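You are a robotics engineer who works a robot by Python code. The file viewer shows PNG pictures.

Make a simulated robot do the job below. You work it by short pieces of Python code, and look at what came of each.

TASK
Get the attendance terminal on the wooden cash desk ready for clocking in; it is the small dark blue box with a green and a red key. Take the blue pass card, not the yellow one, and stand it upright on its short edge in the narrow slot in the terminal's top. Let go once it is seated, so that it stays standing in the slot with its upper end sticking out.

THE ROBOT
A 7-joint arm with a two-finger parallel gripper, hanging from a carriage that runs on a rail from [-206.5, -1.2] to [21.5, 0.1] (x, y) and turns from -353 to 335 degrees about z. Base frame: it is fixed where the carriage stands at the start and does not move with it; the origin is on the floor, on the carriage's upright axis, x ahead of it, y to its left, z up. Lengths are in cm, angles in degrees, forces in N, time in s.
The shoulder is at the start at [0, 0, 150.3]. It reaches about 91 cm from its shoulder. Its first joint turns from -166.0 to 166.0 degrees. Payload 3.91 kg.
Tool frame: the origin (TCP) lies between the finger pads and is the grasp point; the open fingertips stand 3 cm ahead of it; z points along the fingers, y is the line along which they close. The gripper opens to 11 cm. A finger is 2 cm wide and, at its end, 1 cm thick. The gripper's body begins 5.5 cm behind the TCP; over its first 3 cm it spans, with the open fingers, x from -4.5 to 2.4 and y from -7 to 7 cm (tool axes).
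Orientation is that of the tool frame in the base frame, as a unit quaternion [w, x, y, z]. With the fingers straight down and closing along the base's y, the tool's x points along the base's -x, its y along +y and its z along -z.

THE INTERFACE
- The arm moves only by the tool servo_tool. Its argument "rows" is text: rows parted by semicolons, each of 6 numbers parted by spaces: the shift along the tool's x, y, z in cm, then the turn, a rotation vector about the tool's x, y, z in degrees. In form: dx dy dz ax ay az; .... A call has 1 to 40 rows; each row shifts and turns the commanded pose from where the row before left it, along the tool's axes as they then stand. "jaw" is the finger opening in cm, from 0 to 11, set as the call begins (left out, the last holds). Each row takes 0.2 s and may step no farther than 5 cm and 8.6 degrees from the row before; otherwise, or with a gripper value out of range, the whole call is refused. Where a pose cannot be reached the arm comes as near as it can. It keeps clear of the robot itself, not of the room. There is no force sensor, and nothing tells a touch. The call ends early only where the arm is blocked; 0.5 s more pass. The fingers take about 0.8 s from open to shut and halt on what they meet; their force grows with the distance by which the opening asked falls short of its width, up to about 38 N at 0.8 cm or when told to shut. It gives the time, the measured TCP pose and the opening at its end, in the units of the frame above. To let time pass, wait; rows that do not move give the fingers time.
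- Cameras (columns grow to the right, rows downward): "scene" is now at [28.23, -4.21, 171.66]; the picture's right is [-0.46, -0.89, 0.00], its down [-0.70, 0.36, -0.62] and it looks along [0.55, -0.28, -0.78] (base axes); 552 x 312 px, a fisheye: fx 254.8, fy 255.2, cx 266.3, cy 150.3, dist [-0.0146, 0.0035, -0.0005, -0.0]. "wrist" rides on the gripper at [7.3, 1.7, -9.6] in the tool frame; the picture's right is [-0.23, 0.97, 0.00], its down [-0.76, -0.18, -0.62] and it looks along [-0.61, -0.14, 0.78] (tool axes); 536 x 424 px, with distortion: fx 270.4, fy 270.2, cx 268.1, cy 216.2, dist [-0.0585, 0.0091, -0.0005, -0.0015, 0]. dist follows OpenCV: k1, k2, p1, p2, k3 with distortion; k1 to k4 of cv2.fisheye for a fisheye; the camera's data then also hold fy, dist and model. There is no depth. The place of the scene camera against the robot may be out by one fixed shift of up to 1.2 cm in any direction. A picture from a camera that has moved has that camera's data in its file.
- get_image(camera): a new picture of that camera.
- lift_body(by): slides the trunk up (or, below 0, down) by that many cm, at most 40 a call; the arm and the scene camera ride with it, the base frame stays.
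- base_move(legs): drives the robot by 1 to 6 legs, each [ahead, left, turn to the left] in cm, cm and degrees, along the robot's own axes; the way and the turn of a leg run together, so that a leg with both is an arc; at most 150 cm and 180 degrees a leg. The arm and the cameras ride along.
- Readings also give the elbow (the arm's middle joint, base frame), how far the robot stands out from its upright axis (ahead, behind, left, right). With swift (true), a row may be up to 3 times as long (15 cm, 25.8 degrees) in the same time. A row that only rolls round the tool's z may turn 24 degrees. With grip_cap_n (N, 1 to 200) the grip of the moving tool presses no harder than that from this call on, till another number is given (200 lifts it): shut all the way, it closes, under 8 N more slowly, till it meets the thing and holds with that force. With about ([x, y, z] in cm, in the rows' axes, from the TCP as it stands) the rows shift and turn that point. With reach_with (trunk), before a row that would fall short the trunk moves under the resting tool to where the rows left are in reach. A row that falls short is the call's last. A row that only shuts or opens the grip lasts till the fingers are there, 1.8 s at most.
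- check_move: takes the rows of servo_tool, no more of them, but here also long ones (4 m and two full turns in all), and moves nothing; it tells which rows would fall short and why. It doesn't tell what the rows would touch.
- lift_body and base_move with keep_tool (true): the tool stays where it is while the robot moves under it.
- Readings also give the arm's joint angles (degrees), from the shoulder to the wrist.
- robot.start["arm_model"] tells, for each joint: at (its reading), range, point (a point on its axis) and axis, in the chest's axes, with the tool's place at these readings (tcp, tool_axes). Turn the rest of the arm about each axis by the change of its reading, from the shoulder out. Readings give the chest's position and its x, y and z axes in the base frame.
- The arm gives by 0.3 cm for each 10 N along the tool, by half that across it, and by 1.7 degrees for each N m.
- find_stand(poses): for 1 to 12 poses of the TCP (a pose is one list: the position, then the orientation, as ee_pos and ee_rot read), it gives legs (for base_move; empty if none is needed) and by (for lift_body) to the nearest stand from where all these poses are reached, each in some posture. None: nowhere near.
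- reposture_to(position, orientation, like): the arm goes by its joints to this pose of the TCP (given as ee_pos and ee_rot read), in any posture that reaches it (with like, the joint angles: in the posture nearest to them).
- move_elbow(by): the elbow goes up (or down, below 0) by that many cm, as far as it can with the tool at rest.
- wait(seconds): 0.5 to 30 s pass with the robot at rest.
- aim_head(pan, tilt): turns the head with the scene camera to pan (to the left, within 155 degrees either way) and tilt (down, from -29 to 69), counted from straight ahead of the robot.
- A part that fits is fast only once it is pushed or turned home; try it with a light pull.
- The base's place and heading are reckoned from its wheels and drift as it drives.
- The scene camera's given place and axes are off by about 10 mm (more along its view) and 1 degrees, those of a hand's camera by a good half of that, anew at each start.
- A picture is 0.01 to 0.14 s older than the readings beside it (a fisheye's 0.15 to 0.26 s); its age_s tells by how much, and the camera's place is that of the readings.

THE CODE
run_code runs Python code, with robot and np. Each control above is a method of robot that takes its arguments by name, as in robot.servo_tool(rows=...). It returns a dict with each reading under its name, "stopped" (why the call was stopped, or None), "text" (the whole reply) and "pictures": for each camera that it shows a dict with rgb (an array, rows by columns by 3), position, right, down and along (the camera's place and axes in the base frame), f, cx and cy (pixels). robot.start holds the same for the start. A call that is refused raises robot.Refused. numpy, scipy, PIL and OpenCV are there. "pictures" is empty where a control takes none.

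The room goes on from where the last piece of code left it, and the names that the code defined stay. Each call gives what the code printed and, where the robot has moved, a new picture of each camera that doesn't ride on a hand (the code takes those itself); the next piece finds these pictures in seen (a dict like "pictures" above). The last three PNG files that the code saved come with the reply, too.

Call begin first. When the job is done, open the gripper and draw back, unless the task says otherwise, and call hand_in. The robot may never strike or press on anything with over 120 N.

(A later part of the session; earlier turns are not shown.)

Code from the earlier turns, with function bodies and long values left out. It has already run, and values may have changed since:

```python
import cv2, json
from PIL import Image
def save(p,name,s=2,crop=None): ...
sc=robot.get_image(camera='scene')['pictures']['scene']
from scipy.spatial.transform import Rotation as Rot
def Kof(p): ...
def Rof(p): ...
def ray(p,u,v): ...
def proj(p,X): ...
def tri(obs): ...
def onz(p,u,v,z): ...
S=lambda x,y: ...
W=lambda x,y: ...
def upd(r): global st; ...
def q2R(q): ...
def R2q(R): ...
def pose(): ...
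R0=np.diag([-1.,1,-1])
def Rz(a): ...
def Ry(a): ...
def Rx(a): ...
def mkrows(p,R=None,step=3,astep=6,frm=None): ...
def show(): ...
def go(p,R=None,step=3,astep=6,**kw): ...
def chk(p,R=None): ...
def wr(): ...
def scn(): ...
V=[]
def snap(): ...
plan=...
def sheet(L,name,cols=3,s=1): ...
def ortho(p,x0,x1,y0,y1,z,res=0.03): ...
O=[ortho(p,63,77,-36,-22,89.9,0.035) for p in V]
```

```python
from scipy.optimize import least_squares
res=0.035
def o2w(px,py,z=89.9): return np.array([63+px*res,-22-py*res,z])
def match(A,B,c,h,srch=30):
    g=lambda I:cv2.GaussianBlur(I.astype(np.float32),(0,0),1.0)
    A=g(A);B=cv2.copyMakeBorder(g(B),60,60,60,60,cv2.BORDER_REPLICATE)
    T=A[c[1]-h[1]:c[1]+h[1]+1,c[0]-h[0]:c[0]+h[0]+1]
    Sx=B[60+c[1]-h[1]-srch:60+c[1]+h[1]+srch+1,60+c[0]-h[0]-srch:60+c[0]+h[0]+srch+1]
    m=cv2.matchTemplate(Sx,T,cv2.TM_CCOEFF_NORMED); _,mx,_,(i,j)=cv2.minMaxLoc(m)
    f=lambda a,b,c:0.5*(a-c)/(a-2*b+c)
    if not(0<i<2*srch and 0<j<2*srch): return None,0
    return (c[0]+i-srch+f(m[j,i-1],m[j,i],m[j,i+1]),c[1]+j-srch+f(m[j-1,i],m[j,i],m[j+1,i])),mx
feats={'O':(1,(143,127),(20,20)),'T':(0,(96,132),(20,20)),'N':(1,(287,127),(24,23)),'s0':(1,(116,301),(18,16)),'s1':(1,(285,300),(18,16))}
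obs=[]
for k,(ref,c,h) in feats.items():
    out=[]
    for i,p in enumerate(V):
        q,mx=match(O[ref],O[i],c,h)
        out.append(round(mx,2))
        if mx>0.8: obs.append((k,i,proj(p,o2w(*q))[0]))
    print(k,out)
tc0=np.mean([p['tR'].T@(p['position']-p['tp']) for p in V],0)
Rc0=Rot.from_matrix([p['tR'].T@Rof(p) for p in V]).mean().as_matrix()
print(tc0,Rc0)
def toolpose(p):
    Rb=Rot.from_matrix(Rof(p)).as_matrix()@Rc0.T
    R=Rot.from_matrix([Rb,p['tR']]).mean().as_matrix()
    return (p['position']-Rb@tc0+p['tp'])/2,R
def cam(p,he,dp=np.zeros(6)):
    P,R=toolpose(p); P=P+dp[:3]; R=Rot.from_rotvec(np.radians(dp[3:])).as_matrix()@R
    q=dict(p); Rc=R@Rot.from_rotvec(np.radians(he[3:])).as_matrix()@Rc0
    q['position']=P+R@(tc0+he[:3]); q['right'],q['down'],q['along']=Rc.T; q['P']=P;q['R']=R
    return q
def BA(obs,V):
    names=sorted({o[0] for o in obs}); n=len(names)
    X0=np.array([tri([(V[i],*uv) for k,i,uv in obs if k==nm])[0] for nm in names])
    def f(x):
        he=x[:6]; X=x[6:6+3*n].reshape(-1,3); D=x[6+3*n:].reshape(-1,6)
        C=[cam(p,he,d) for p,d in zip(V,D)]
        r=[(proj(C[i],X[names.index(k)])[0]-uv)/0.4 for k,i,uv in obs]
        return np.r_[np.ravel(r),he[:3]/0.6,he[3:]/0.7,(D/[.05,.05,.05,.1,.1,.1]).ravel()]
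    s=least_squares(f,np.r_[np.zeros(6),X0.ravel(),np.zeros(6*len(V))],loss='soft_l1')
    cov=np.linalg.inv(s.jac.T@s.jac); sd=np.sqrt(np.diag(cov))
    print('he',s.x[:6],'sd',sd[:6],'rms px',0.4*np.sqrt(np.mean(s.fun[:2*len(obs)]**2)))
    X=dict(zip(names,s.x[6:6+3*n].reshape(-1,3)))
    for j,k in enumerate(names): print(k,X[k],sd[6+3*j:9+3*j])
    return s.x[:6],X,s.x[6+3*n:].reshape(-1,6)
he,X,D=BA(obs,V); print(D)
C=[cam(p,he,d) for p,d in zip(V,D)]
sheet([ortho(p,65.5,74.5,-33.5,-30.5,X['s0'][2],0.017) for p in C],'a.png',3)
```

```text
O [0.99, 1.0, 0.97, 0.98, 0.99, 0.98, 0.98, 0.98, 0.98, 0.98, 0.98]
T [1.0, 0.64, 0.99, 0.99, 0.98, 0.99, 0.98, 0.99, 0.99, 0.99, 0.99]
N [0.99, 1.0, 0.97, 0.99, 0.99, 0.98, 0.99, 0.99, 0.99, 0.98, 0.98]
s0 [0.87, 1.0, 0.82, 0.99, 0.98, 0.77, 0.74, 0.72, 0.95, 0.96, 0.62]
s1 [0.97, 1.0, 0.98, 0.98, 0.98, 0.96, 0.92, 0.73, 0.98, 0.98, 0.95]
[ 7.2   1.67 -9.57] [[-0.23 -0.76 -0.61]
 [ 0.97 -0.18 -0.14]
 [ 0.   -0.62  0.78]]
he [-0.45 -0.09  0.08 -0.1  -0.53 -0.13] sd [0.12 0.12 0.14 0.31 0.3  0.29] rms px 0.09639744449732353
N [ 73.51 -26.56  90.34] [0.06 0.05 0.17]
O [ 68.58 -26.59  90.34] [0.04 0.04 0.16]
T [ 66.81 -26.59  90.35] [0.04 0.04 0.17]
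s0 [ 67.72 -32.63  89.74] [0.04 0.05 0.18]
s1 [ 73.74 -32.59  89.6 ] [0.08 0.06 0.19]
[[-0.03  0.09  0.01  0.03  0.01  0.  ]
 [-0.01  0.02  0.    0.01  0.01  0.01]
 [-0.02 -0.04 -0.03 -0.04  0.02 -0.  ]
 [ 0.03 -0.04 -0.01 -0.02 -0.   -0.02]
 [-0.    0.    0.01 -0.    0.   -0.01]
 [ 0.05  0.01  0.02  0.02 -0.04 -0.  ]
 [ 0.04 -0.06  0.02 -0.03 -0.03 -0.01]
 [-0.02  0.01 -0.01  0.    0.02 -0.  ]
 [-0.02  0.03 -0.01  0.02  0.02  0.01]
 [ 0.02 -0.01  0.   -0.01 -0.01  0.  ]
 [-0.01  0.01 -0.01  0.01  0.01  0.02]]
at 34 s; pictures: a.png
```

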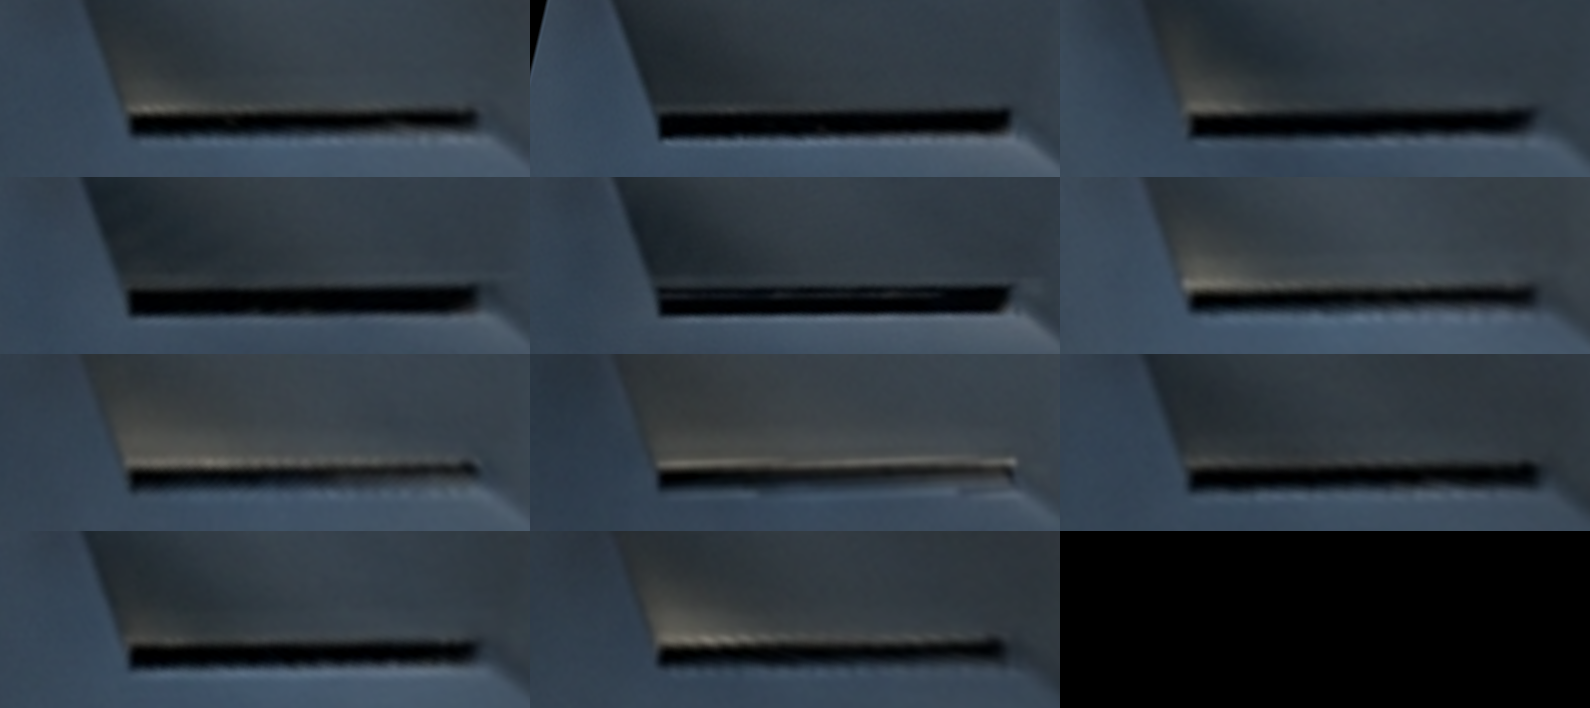

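```python
n0=len(V)
plan=[([56,-19,101],R0),([52,-16.5,99],R0),([47,-16.5,99],R0),([50,-15,99],Rz(-60)@R0),([51,-14,100],Rz(-90)@R0),([50,-17,100],R0)]
for p,R in plan:
    t=robot.check_move(rows=mkrows(p,R))['text']
    print(t)
    if 'every row' in t:
        go(p,R); upd(robot.wait(seconds=0.5)); snap()
sheet(V[n0:],'a.png')
```

```text
every row is in reach
[56.05, -19.26, 100.97] [0.001, -0.002, 1.0, -0.001] open 11.02 j [3.0, 9.0, 26.9, 98.1, -4.3, -106.1, -30.9] elb [26.91, -1.86, 115.54] t 35.2
every row is in reach
[52.15, -16.37, 98.97] [0.0, -0.002, 1.0, -0.001] open 11.02 j [0.4, 0.1, 25.6, 104.5, -0.1, -104.5, -26.0] elb [21.02, -1.53, 114.12] t 36.6
every row is in reach
[46.91, -16.42, 99.22] [0.001, 0.003, 1.0, 0.0] open 11.02 j [1.3, -8.1, 25.6, 112.4, 3.7, -104.9, -25.3] elb [16.18, -1.47, 114.26] t 38.0
every row is in reach
[50.04, -15.03, 98.92] [-0.001, 0.498, 0.867, 0.001] open 11.02 j [4.3, -4.1, 20.0, 108.5, 1.5, -104.8, 36.1] elb [18.53, -1.19, 114.33] t 41.0
every row is in reach
[51.05, -14.05, 99.83] [-0.001, 0.709, 0.706, 0.001] open 11.02 j [4.8, -2.9, 17.7, 109.1, 1.0, -106.4, 68.1] elb [19.21, -1.32, 114.29] t 43.2
every row is in reach
[49.94, -16.89, 100.12] [0.001, -0.003, 1.0, 0.0] open 11.02 j [4.9, -2.7, 22.3, 109.2, 1.1, -106.5, -27.1] elb [19.54, -1.4, 114.31] t 47.2
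at 48 s; pictures: scene, a.png
```

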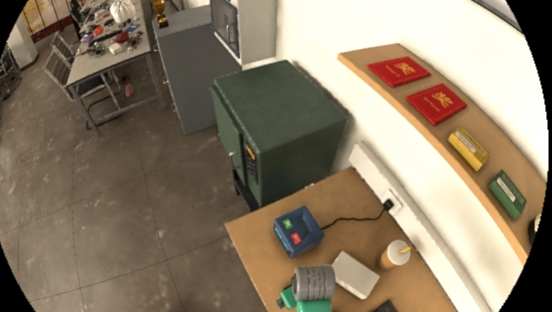

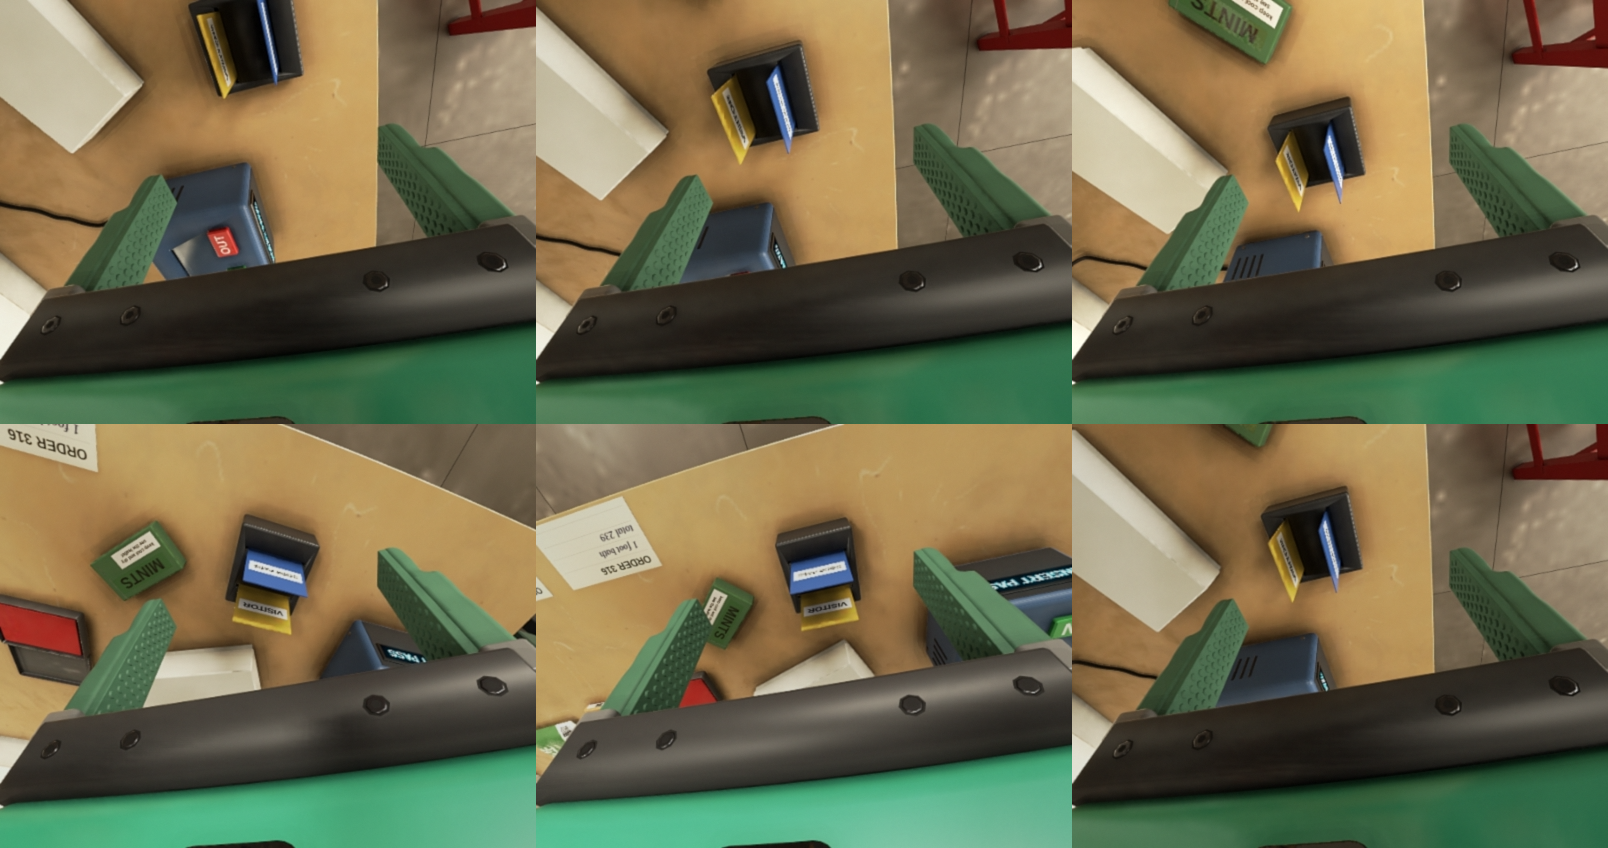

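```python
def crop(p,x0,y0,w_,h_,s):
    return cv2.resize(p['rgb'][y0:y0+h_,x0:x0+w_],None,fx=s,fy=s,interpolation=cv2.INTER_CUBIC)
org=[(200,0),(170,50),(185,100),(215,100),(225,100),(180,65)]
sheet([crop(p,*o,110,120,5) for p,o in zip(V[n0:],org)],'a.png',3)
```

```text
at 48 s; pictures: a.png
```

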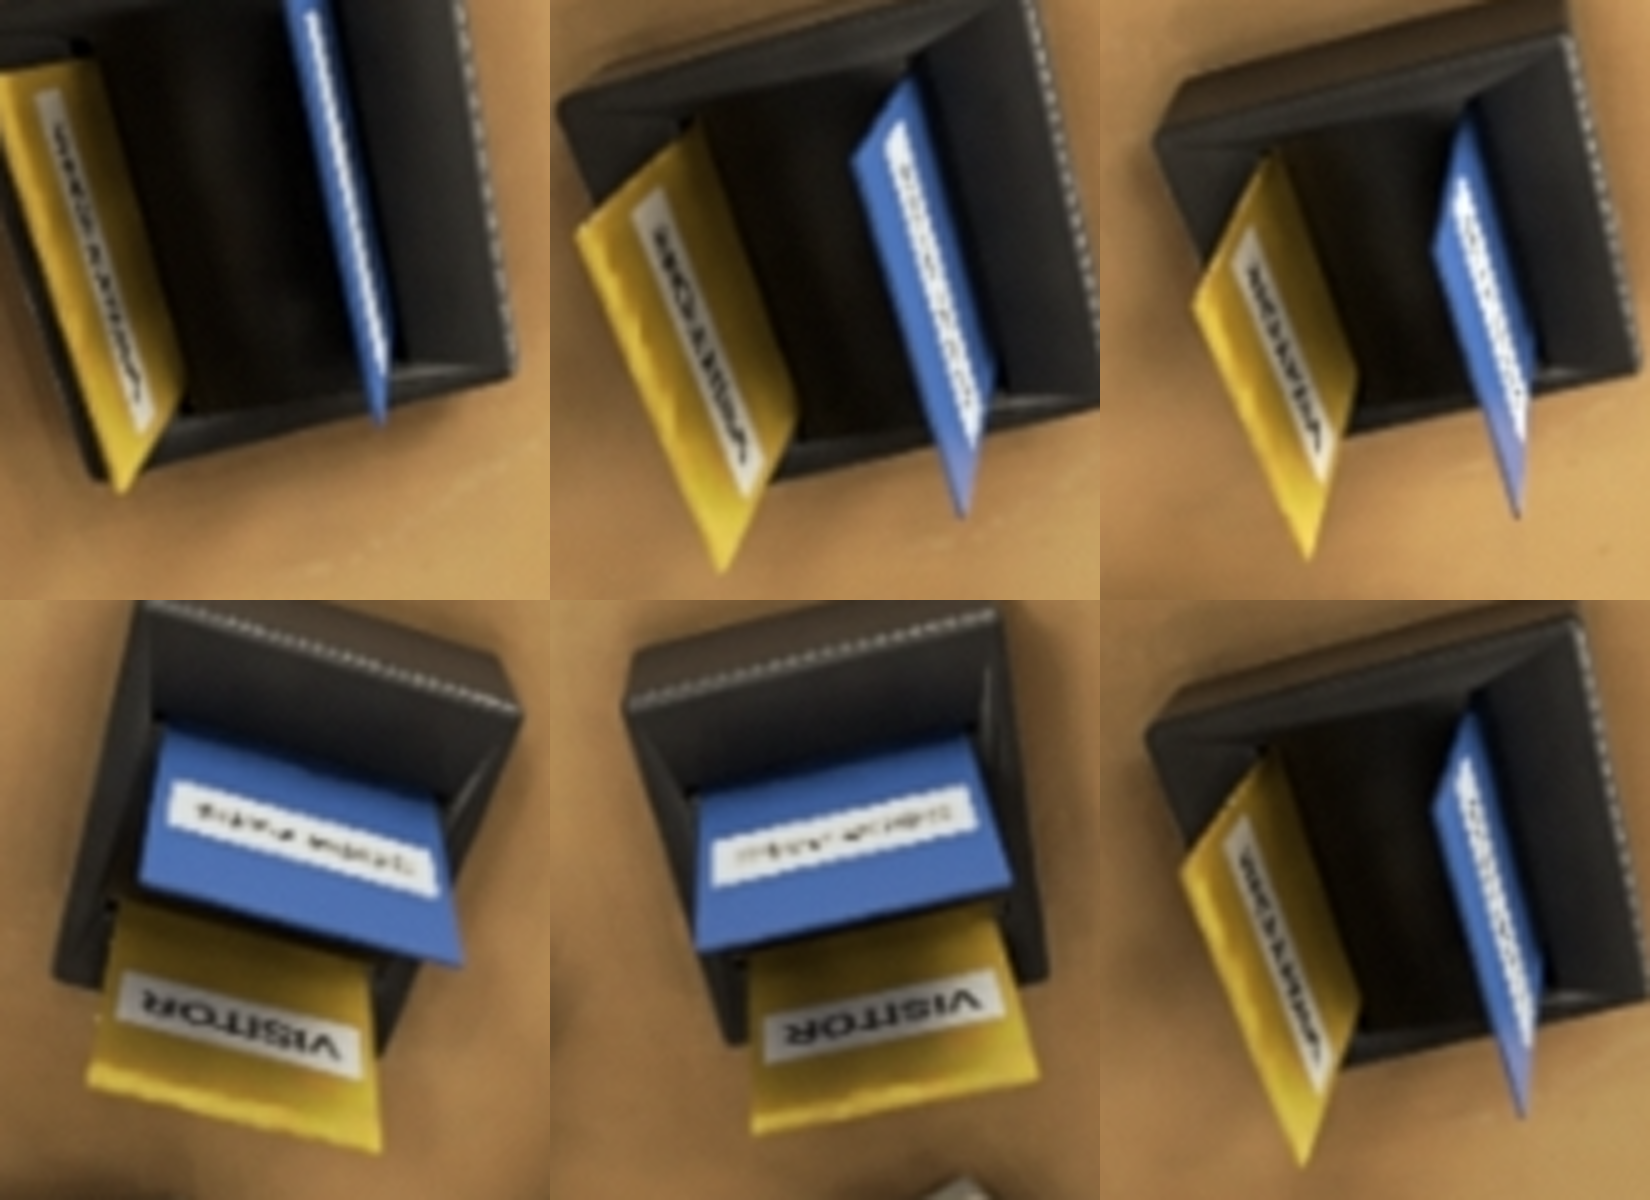

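```python
def pk(x,y,org=org,cols=3,w_=550,h_=600,s=5,base=None):
    i=int(x//w_)+cols*int(y//h_); o=org[i]
    return (n0 if base is None else base)+i,np.array([o[0]+(x%w_+.5)/s-.5,o[1]+(y%h_+.5)/s-.5])
picks={'bT0':[(851,158),(1432,250),(138,882),(696,952),(1432,808)],
'bT1':[(381,428),(962,521),(1517,521),(465,967),(1013,886),(1523,1120)],
'yT0':[(576,231),(1192,303),(86,1084),(751,1136),(1181,875)],
'yT1':[(121,495),(722,577),(1309,563),(382,1154),(1040,1078),(1304,1169)],
'bB0':[(911,72),(1469,112),(164,726),(700,794),(1473,708)],
'bB1':[(396,340),(995,370),(1535,350),(436,800),(968,730),(1542,965)],
'L0':[(172,781),(713,841),(905,118)],'L1':[(438,897),(976,824),(973,450)]}
obs2=[(k,*pk(*q)) for k,l in picks.items() for q in l]
C=[cam(p,he) for p in V]
for k in picks: print(k,*tri([(C[i],*uv) for kk,i,uv in obs2 if kk==k]))
he,X,D=BA(obs+[o for o in obs2 if 'T' in o[0]],V)
```

```text
bT0 [ 48.88 -18.24  88.82] [0.05 0.03 0.04 0.04 0.05]
bT1 [ 54.32 -18.14  88.89] [0.15 0.05 0.04 0.05 0.09 0.04]
yT0 [ 48.91 -22.26  88.85] [0.08 0.02 0.01 0.03 0.06]
yT1 [ 54.37 -22.17  88.9 ] [0.16 0.06 0.05 0.01 0.06 0.02]
bB0 [ 48.87 -17.81  83.04] [0.02 0.05 0.05 0.04 0.06]
bB1 [ 54.29 -17.74  82.77] [0.15 0.07 0.08 0.1  0.18 0.15]
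L0 [ 49.17 -17.84  85.35] [0.07 0.06 0.06]
L1 [ 54.06 -17.93  86.86] [0.03 0.02 0.01]
he [-0.47 -0.08  0.12 -0.09 -0.58  0.03] sd [0.11 0.11 0.14 0.27 0.28 0.26] rms px 0.14300089065537985
N [ 73.5  -26.59  90.39] [0.06 0.04 0.17]
O [ 68.59 -26.61  90.39] [0.04 0.03 0.16]
T [ 66.83 -26.6   90.4 ] [0.04 0.03 0.16]
bT0 [ 48.87 -18.24  88.88] [0.04 0.05 0.18]
bT1 [ 54.32 -18.16  88.92] [0.06 0.05 0.18]
s0 [ 67.72 -32.62  89.79] [0.04 0.04 0.17]
s1 [ 73.71 -32.6   89.67] [0.08 0.05 0.18]
yT0 [ 48.88 -22.25  88.9 ] [0.05 0.07 0.19]
yT1 [ 54.36 -22.18  88.93] [0.07 0.07 0.18]
at 48 s; pictures: none, as the robot has not moved
```

```python
Rg=Rz(0.8)@R0
go([51.6,-17.75,97],Rg,jaw=0)
upd(robot.servo_tool(rows='0 0 0 0 0 0',jaw=0)); show(); f0=snap()
upd(robot.servo_tool(rows='0 0 0 0 0 0',jaw=2.4)); show(); f1=snap()
def mark(p,pts,s=3,box=None,col=(255,0,255)):
    im=cv2.resize(p['rgb'],None,fx=s,fy=s,interpolation=cv2.INTER_CUBIC).copy()
    for u,v in proj(p,pts): cv2.circle(im,(int((u+.5)*s),int((v+.5)*s)),3,col,1)
    if box: im=im[box[1]*s:box[3]*s,box[0]*s:box[2]*s]
    return im
ims=[]
for p,o in((f0,0),(f1,1.2)):
    c=cam(p,he); pts=[c['P']+c['R']@[x,y,z] for x in(-1,1) for y in(-o,o) for z in (3,0)]
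    ims.append(mark(c,pts,4,(160,60,360,300)))
sheet(ims,'a.png',2)
```

```text
[51.59, -17.78, 97.02] [0.0, -0.005, 1.0, 0.0] open 0.0 j [5.3, -0.1, 22.7, 101.3, 0.1, -101.1, -28.4] elb [21.1, -1.51, 114.34] t 48.5
[51.59, -17.74, 97.04] [0.002, -0.006, 1.0, 0.0] open 0.0 j [5.3, -0.3, 22.7, 101.5, 0.2, -101.0, -28.3] elb [20.81, -1.62, 114.42] t 48.8
[51.58, -17.74, 97.03] [0.002, -0.006, 1.0, 0.0] open 2.4 j [5.3, -0.3, 22.7, 101.6, 0.2, -100.9, -28.3] elb [20.81, -1.62, 114.42] t 49.4
at 49 s; pictures: scene, a.png
```

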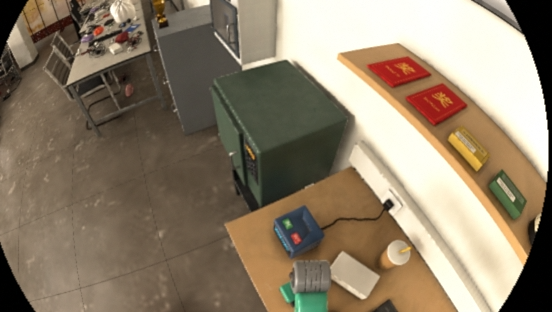

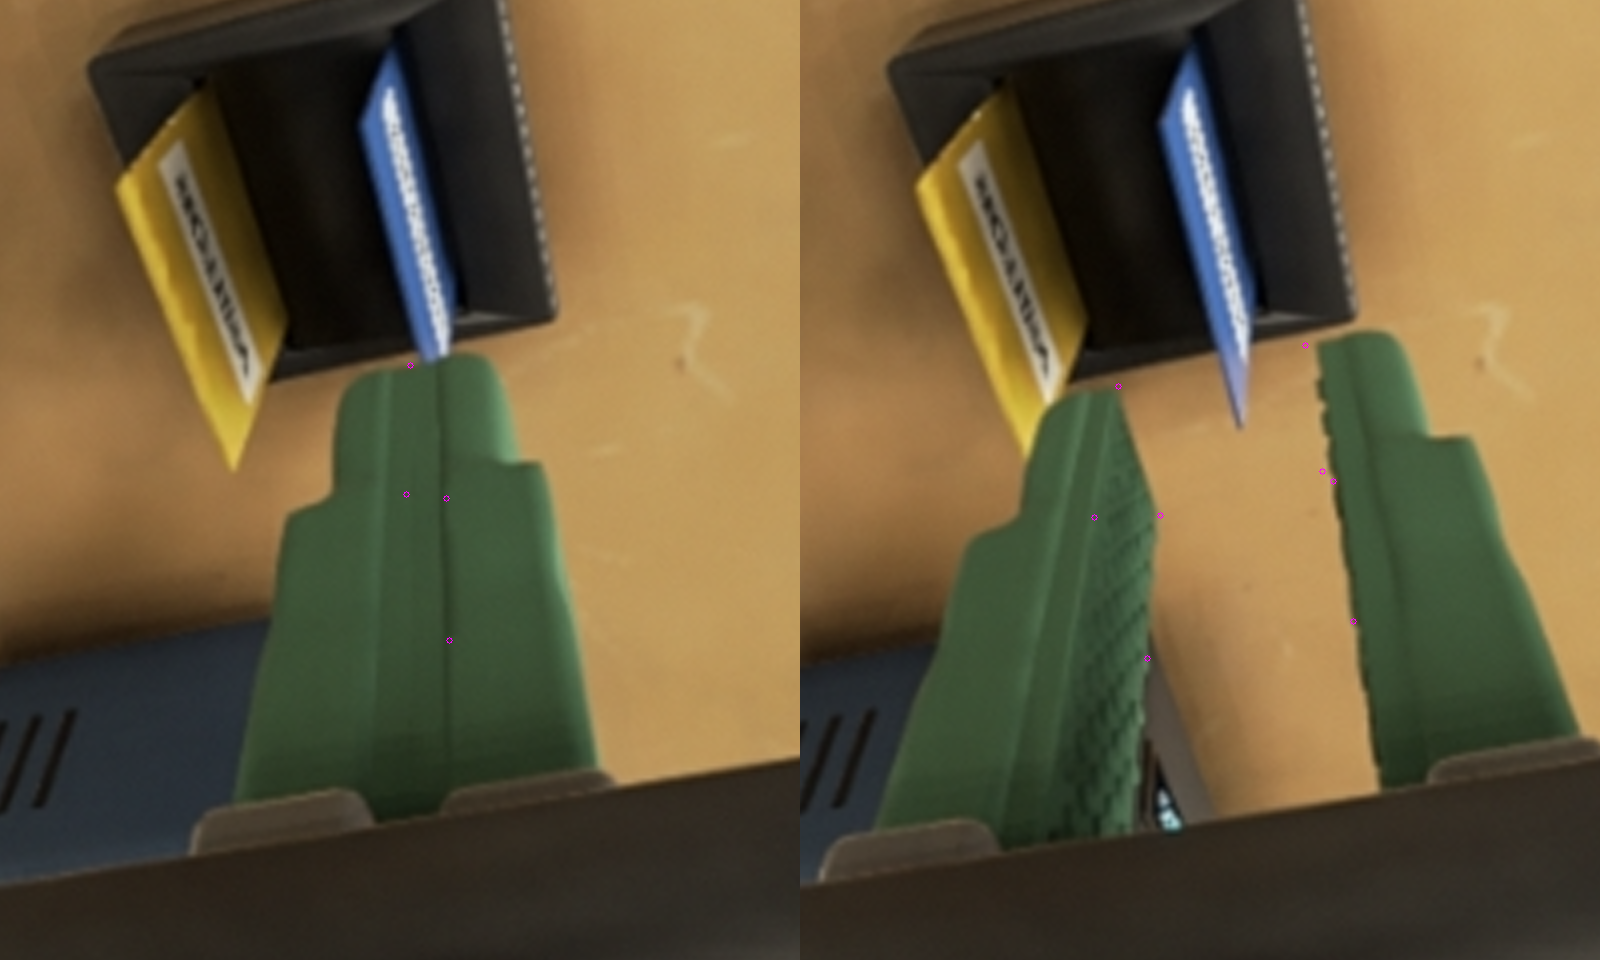

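```python
go([51.6,-17.8,92.5],Rg,step=1.5)
go([51.6,-17.8,89.9],Rg,step=1.0); upd(robot.wait(seconds=0.5)); g0=snap()
save(g0,'a.png',4,(140,60,380,300))
```

```text
[51.66, -17.9, 92.49] [-0.003, -0.005, 1.0, 0.002] open 2.4 j [5.5, 0.0, 22.7, 93.7, 0.0, -94.0, -28.6] elb [21.15, -1.69, 114.69] t 50.7
[51.53, -17.87, 89.93] [0.0, -0.01, 1.0, -0.005] open 2.4 j [5.3, -0.1, 22.3, 89.6, -0.4, -89.2, -28.6] elb [21.18, -1.75, 114.48] t 51.8
at 52 s; pictures: scene, a.png
```

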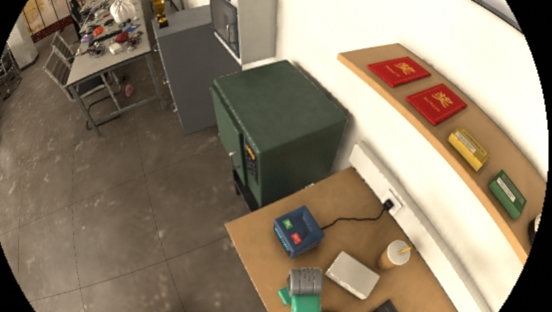

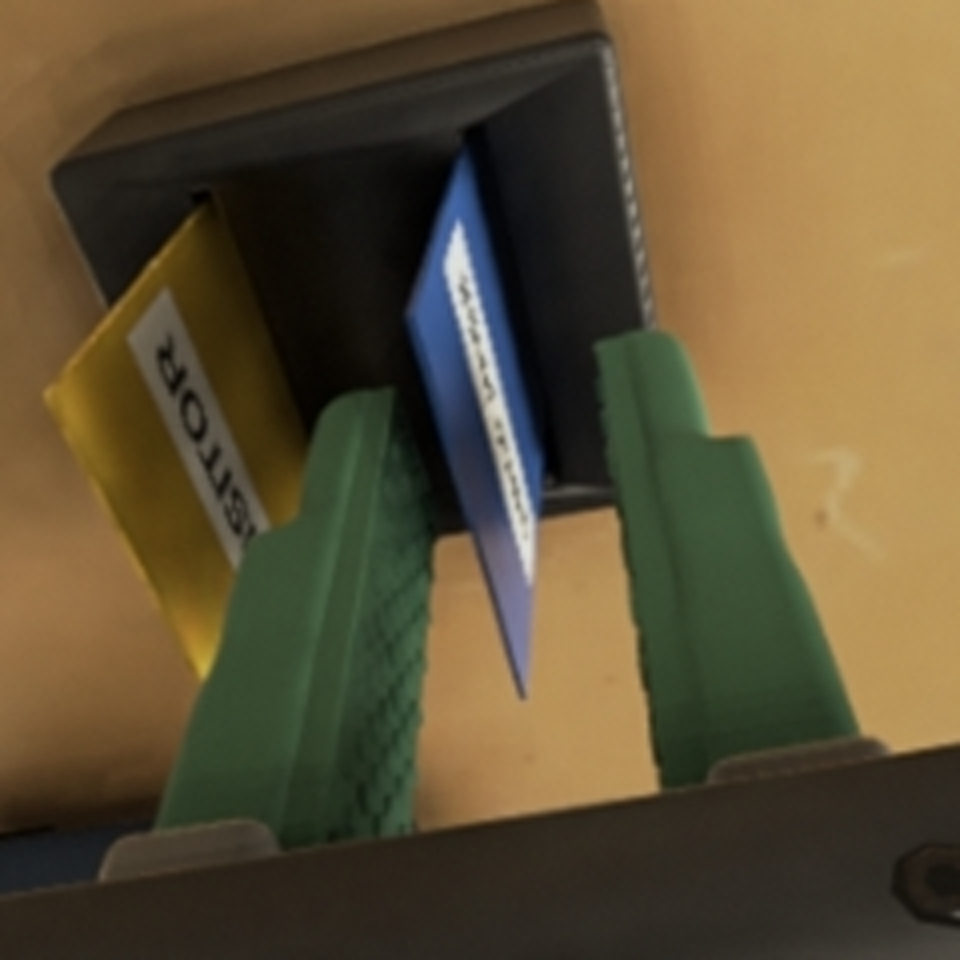

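```python
c=cam(g0,he)
for q in [(463,131),(486,122),(466,148),(192,193),(213,187)]: print(onz(c,140+(q[0]+.5)/4-.5,60+(q[1]+.5)/4-.5,83.0))
print(proj(c,[X['bT0'],X['bT1']]),(140+407.5/4-.5,60+316.5/4-.5),(140+524.5/4-.5,60+698.5/4-.5))
go([51.6,-17.72,89.9],Rg); upd(robot.wait(seconds=0.5)); show()
```

```text
[ 48.69 -17.86  83.  ]
[ 48.63 -17.51  83.  ]
[ 48.92 -17.88  83.  ]
[ 48.68 -22.    83.  ]
[ 48.67 -21.66  83.  ]
[[241.29 137.95]
 [270.49 234.93]] (241.375, 138.625) (270.625, 234.125)
[51.57, -17.83, 89.94] [0.0, -0.006, 1.0, 0.003] open 2.4 j [5.5, 0.1, 22.5, 89.4, 0.2, -89.5, -28.6] elb [21.16, -1.83, 114.53] t 53.0
[51.71, -17.69, 89.92] [0.001, -0.007, 1.0, 0.002] open 2.4 j [5.5, 0.0, 22.5, 89.4, 0.2, -89.4, -28.6] elb [20.76, -1.38, 114.51] t 53.5
at 54 s; pictures: scene
```

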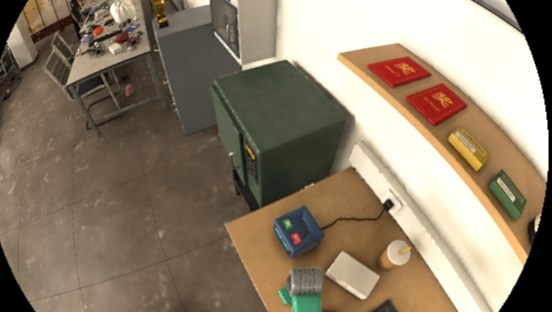

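```python
Z='0 0 0 0 0 0'
upd(robot.servo_tool(rows=Z,jaw=1.0,grip_cap_n=15)); show()
upd(robot.servo_tool(rows=';'.join([Z]*6),jaw=0,grip_cap_n=15)); show()
g1=snap(); save(g1,'a.png',4,(140,60,380,300))
```

```text
[51.71, -17.7, 89.92] [0.001, -0.007, 1.0, 0.002] open 1.2 j [5.5, 0.0, 22.5, 89.4, 0.2, -89.4, -28.6] elb [20.76, -1.38, 114.51] t 54.3
[51.71, -17.7, 89.92] [0.001, -0.007, 1.0, 0.002] open 0.05 j [5.5, 0.0, 22.5, 89.4, 0.2, -89.4, -28.6] elb [20.76, -1.38, 114.51] t 60.5
at 61 s; pictures: scene, a.png
```

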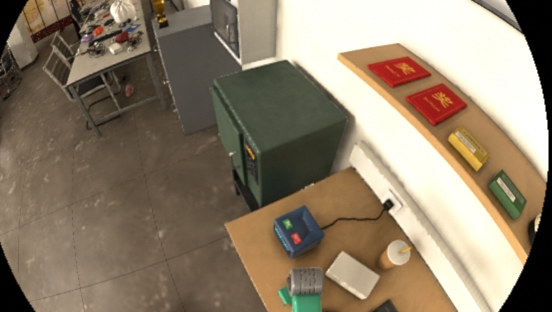

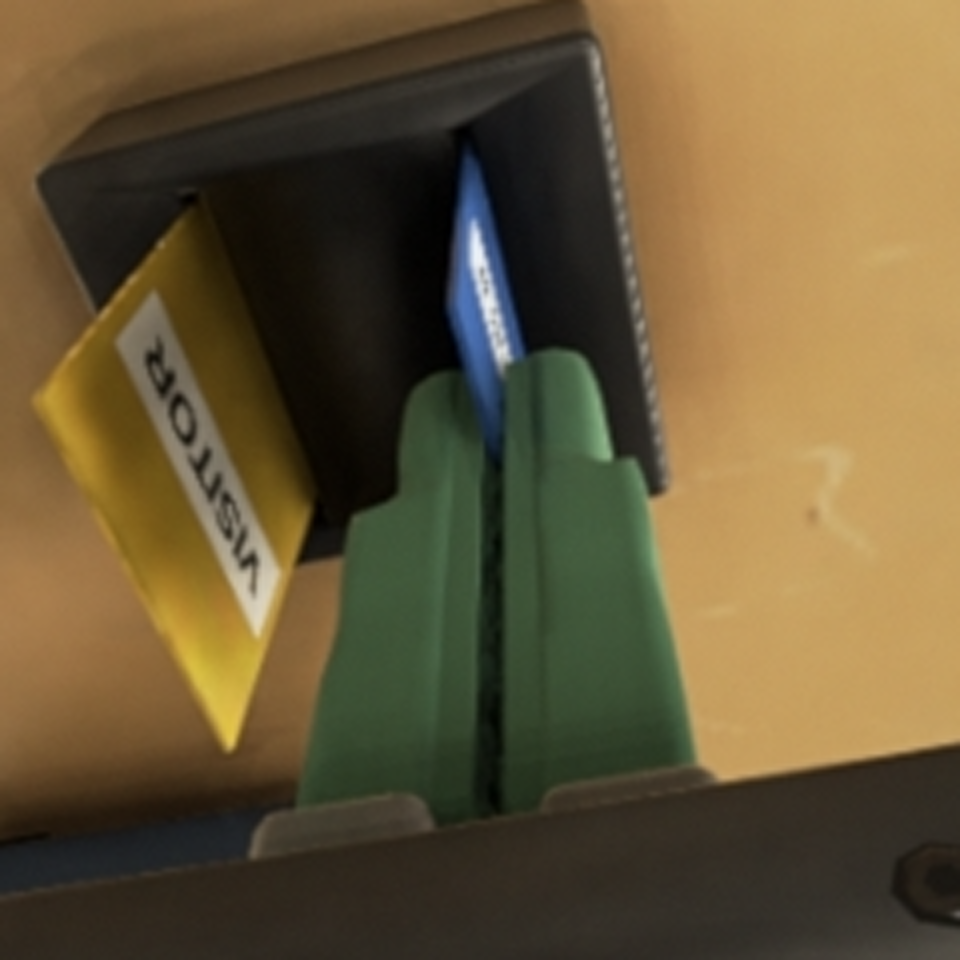

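```python
upd(robot.servo_tool(rows=';'.join(['0 0 -0.5 0 0 0']*8))); show(); g2=snap()
go([51.7,-17.7,102],Rg,step=2); upd(robot.wait(seconds=0.5)); g3=snap()
sheet([crop(p,160,60,200,220,4) for p in (g2,g3)],'a.png',2)
```

```text
[51.59, -17.67, 93.83] [0.001, -0.008, 1.0, 0.002] open 0.05 j [5.5, -0.3, 22.3, 96.3, 0.3, -96.0, -28.5] elb [21.06, -1.45, 114.57] t 62.5
[51.48, -17.72, 102.14] [0.001, -0.008, 1.0, 0.002] open 0.05 j [6.0, 1.2, 22.4, 108.4, -0.3, -109.5, -29.2] elb [21.7, -1.81, 114.88] t 64.0
at 65 s; pictures: scene, a.png
```

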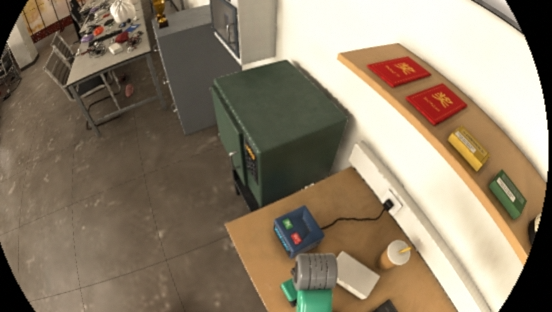

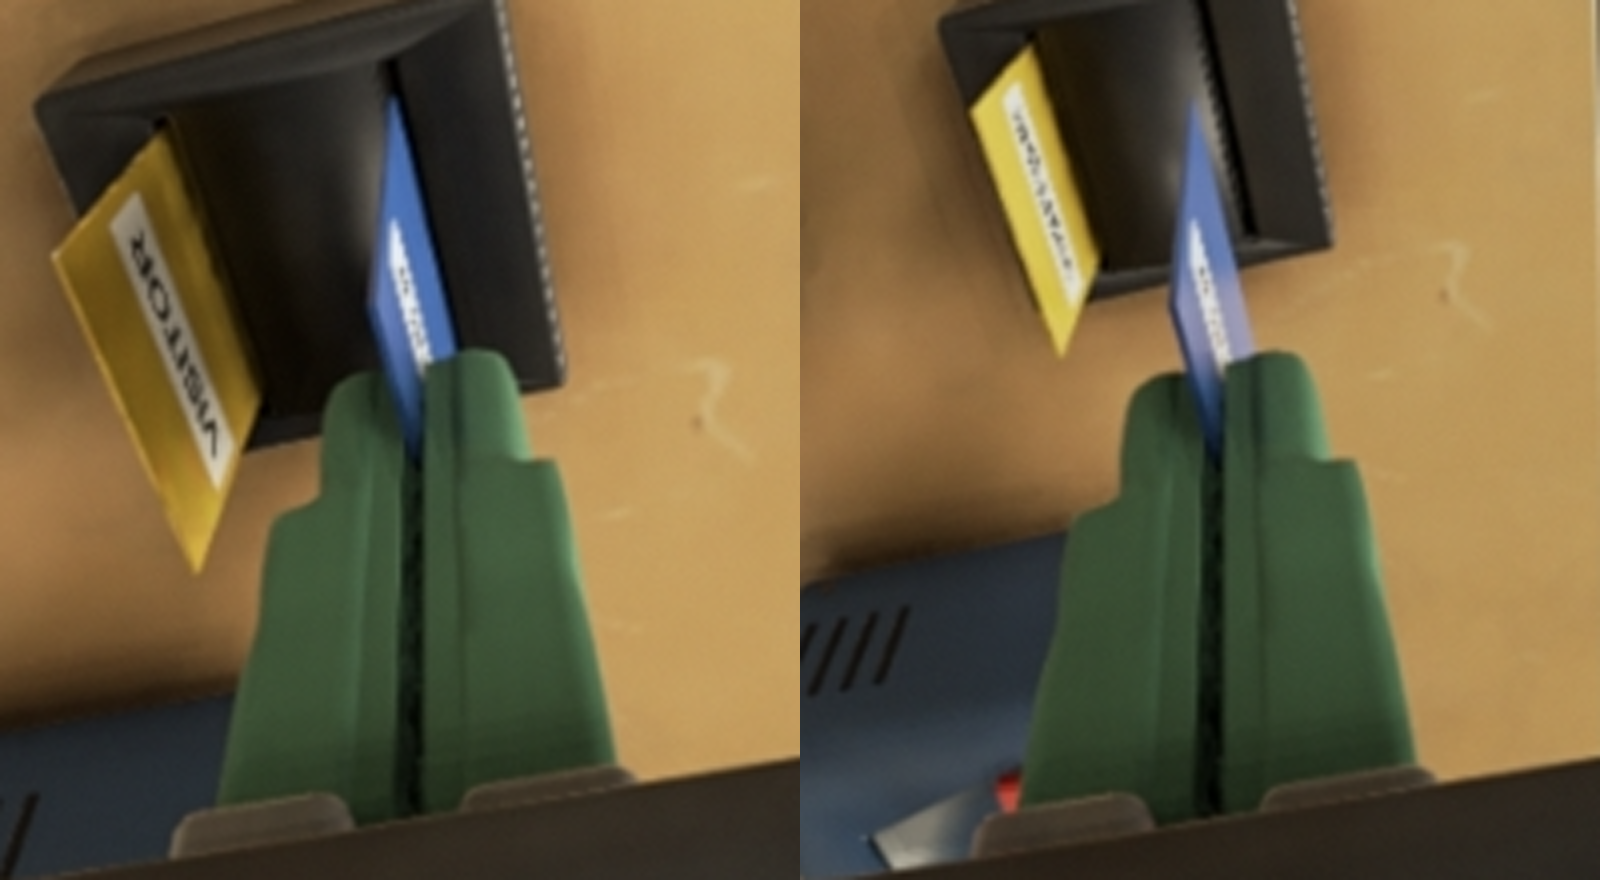

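```python
def toolcam(he):
    q=dict(V[0]); Rc=Rot.from_rotvec(np.radians(he[3:])).as_matrix()@Rc0
    q['position']=tc0+he[:3]; q['right'],q['down'],q['along']=Rc.T; return q
T=toolcam(he)
px=lambda x,y:(160+(x+.5)/4-.5,60+(y+.5)/4-.5)
print('top near',onz(T,*px(370,305),1.0),'bottom near',onz(T,*px(392,93),9.56),'bottom edge',onz(T,*px(456,345),9.56))
c=cam(g1,he); print(c['R'].T@(X['bT0']-c['P']),c['R'].T@(X['bT1']-c['P']))
Ri=Rz(0.3)@R0
go([70.8,-32.6,102.5],Ri,step=2); go([70.8,-32.6,100.8],Ri,step=1); upd(robot.wait(seconds=0.5)); show(); h0=snap()
save(h0,'a.png',6,(180,50,340,220))
```

```text
top near [2.65 0.02 1.  ] bottom near [2.75 0.03 9.56] bottom edge [-1.81  0.09  9.56]
[ 2.78 -0.54  1.04] [-2.68 -0.54  1.01]
[70.91, -32.62, 102.42] [-0.003, -0.004, 1.0, -0.001] open 0.0 j [22.9, 47.2, 23.5, 41.9, -17.3, -87.0, -38.6] elb [43.53, -12.21, 128.59] t 67.6
[70.67, -32.59, 100.86] [0.002, 0.001, 1.0, -0.003] open 0.0 j [23.4, 47.0, 23.5, 39.5, -17.2, -83.9, -37.9] elb [43.04, -12.54, 128.29] t 68.5
[70.67, -32.58, 100.87] [0.002, 0.001, 1.0, -0.003] open 0.0 j [23.4, 47.0, 23.5, 39.6, -17.2, -84.0, -37.9] elb [43.37, -12.51, 128.17] t 69.0
at 69 s; pictures: scene, a.png
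```

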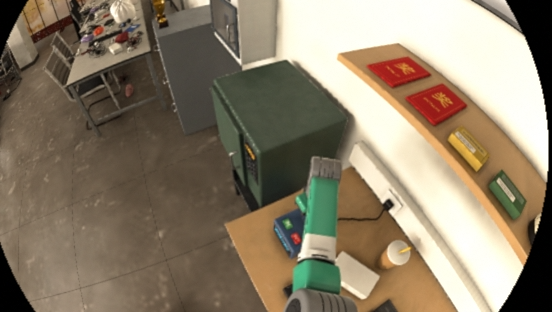

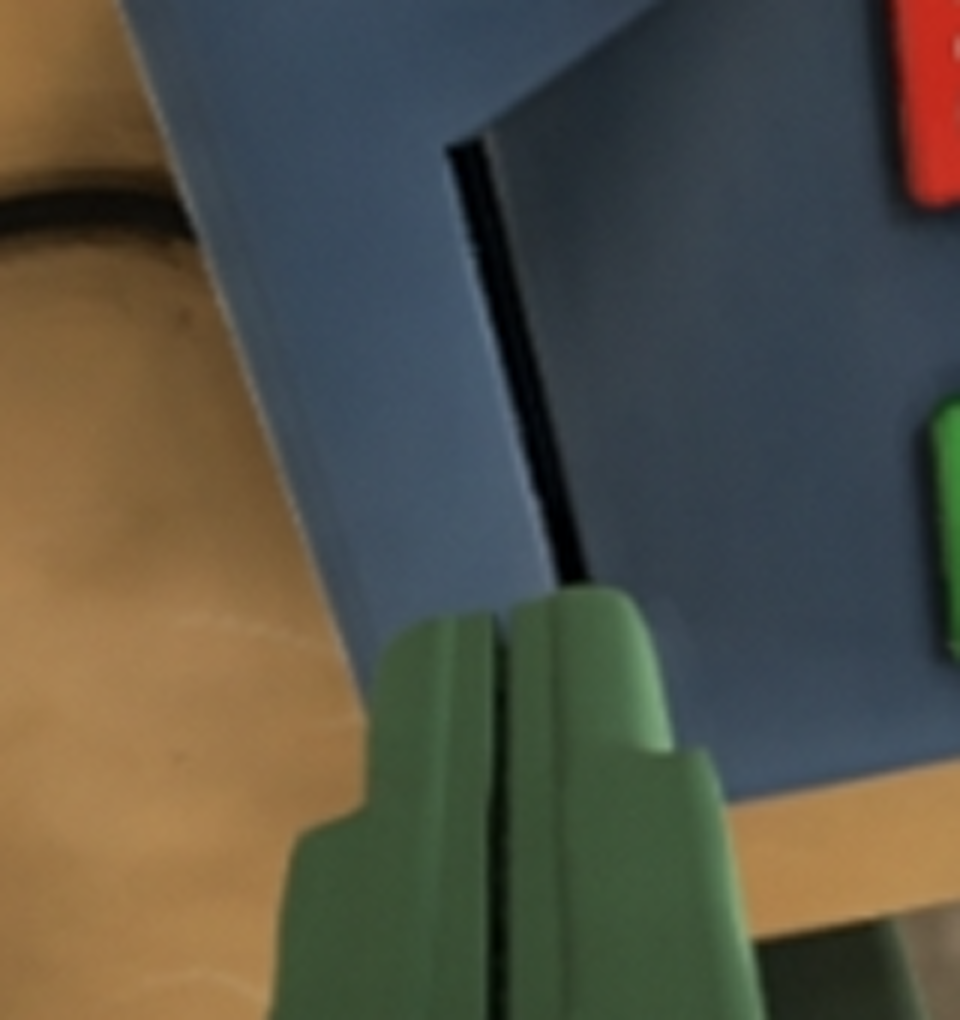

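```python
save(h0,'a.png',2)
go([66,-26,107],R0,jaw=11); 
go([58,-20,106],R0); upd(robot.wait(seconds=0.5)); h1=snap(); save(h1,'b.png',2)
s=scn(); save(s,'c.png',5,(210,150,440,312))
```

```text
[66.08, -25.97, 106.94] [0.0, 0.001, 1.0, 0.0] open 11.03 j [12.4, 31.5, 24.7, 77.1, -13.1, -105.9, -37.2] elb [38.65, -5.97, 121.93] t 70.3
[57.95, -20.19, 105.98] [0.0, 0.0, 1.0, 0.001] open 11.03 j [5.3, 14.7, 25.8, 99.8, -6.9, -113.0, -32.8] elb [30.03, -2.48, 116.86] t 71.6
at 72 s; pictures: scene, a.png, b.png, c.png
```

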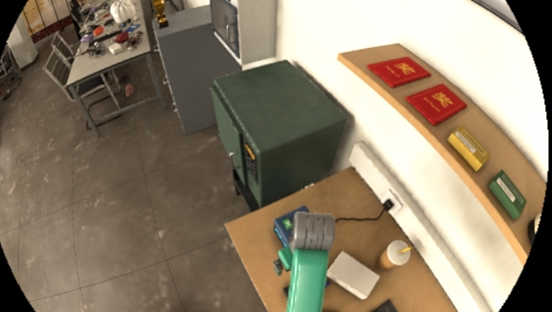

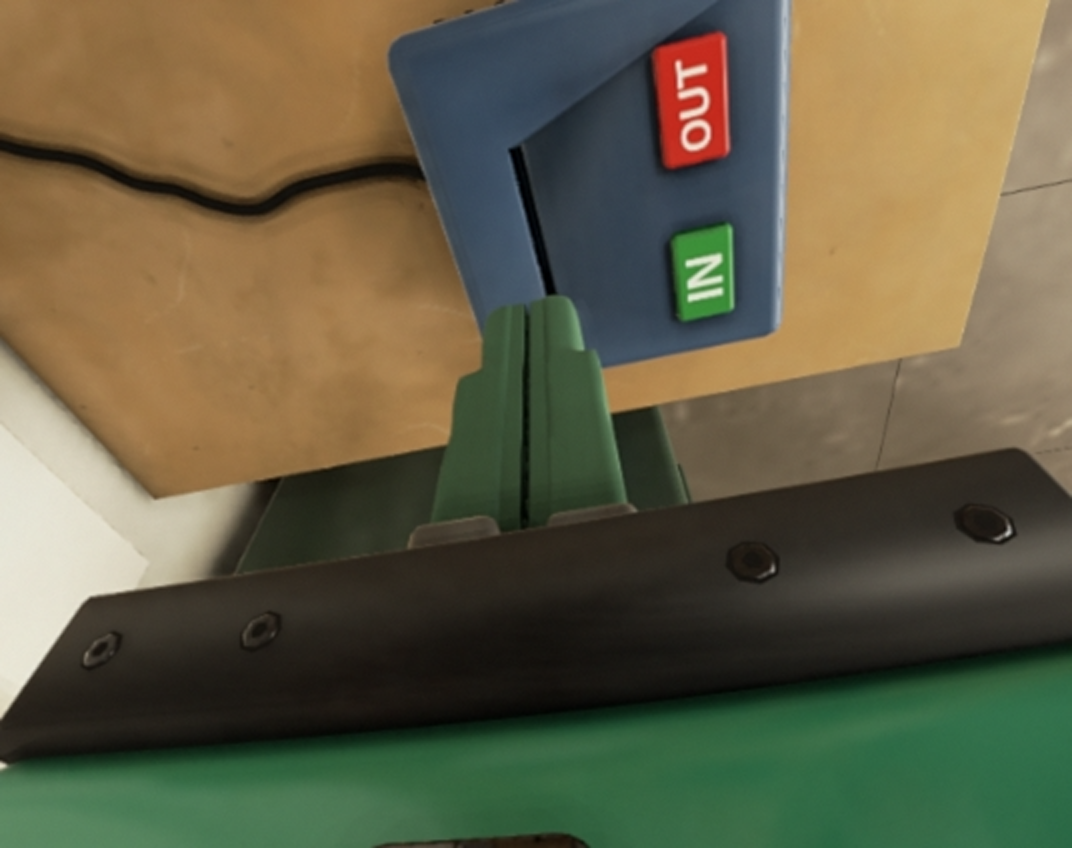

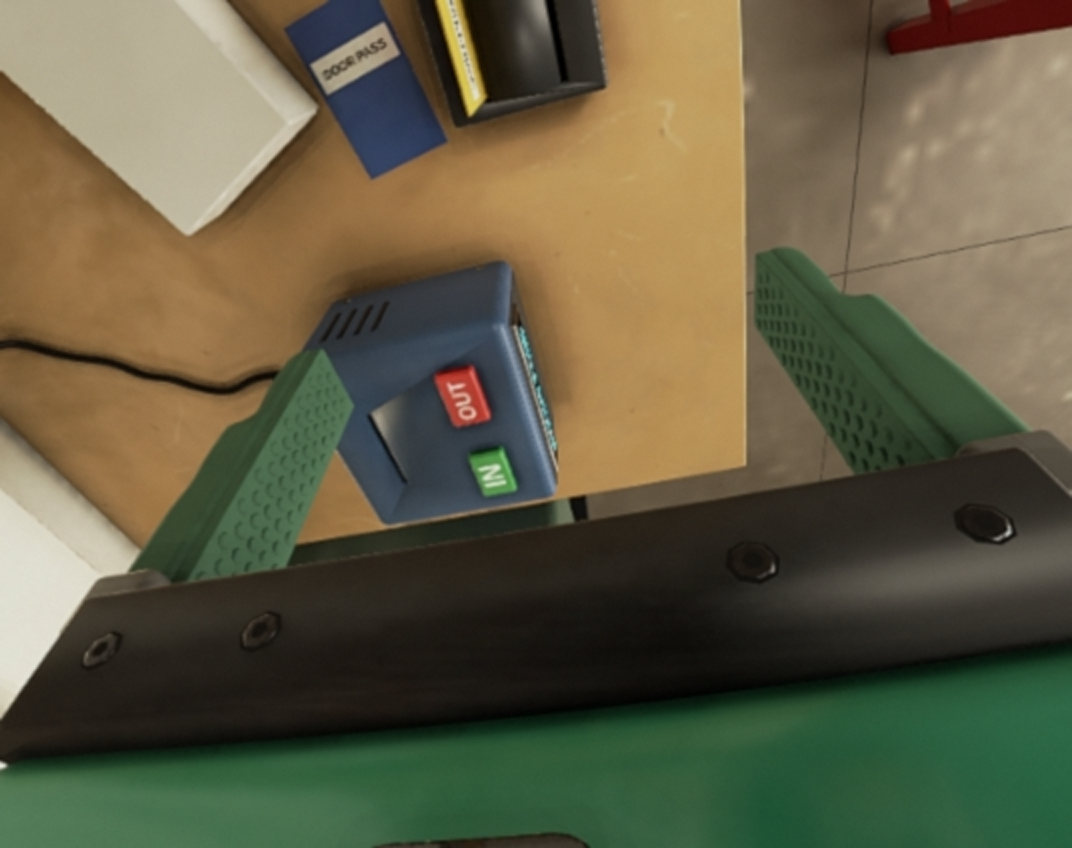

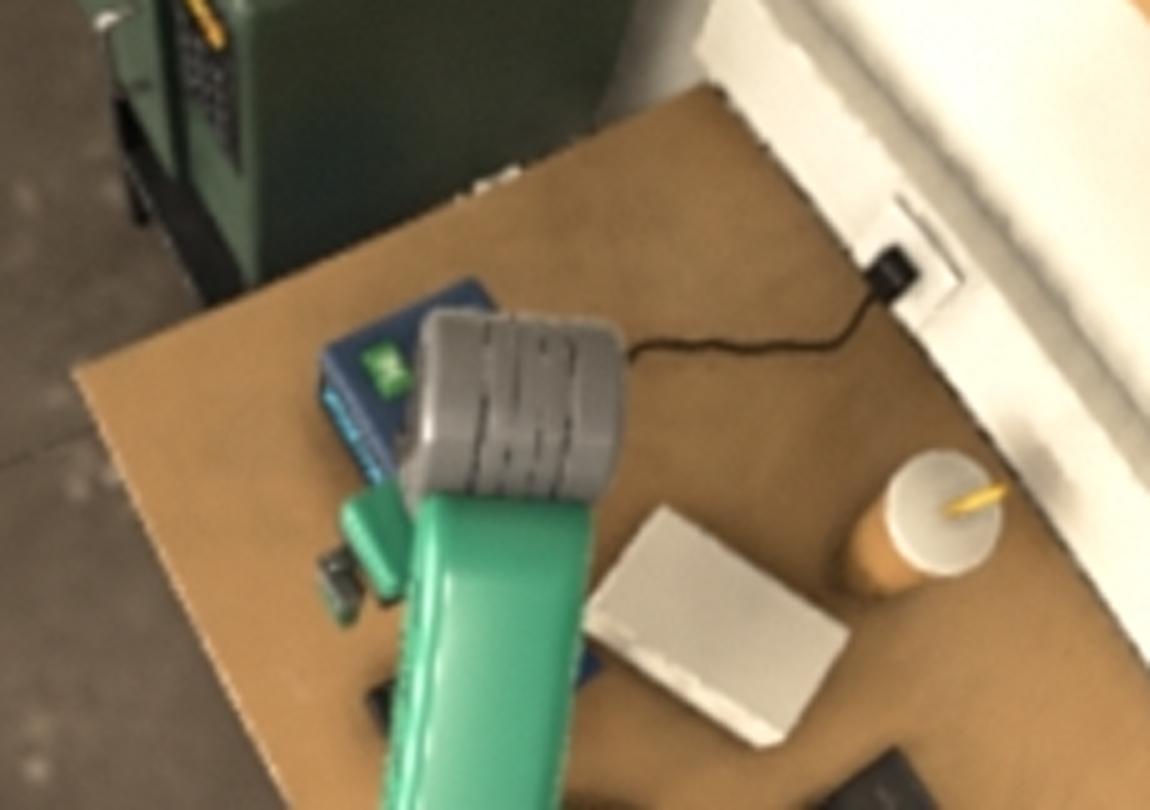

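```python
n1=len(V)
plan=[([55,-29,103],R0),([47,-29,103],R0),([51,-29,97],R0),([42,-20,103],R0)]
for p,R in plan:
    t=robot.check_move(rows=mkrows(p,R))['text']
    print(t)
    if 'every row' in t:
        go(p,R); upd(robot.wait(seconds=0.5)); snap()
sheet(V[n1:],'a.png',2,1.5)
```

```text
every row is in reach
[55.1, -28.99, 103.13] [0.001, -0.005, 1.0, 0.001] open 11.03 j [15.3, 17.4, 28.7, 91.6, -8.3, -106.7, -45.6] elb [30.74, -5.29, 117.1] t 73.4
every row is in reach
[47.09, -28.76, 102.96] [0.004, -0.001, 1.0, 0.0] open 11.03 j [16.5, 6.9, 30.9, 104.1, -3.5, -109.7, -48.3] elb [24.53, -3.9, 115.38] t 75.0
every row is in reach
[50.97, -29.15, 97.09] [-0.001, 0.0, 1.0, 0.003] open 11.03 j [16.3, 11.1, 29.8, 89.4, -5.5, -99.4, -46.3] elb [26.93, -4.32, 115.79] t 76.6
every row is in reach
[42.07, -20.04, 102.97] [-0.001, -0.001, 1.0, 0.001] open 11.03 j [11.2, -10.0, 25.4, 120.4, 4.7, -111.3, -34.4] elb [14.49, -0.96, 114.35] t 78.6
at 79 s; pictures: scene, a.png
```

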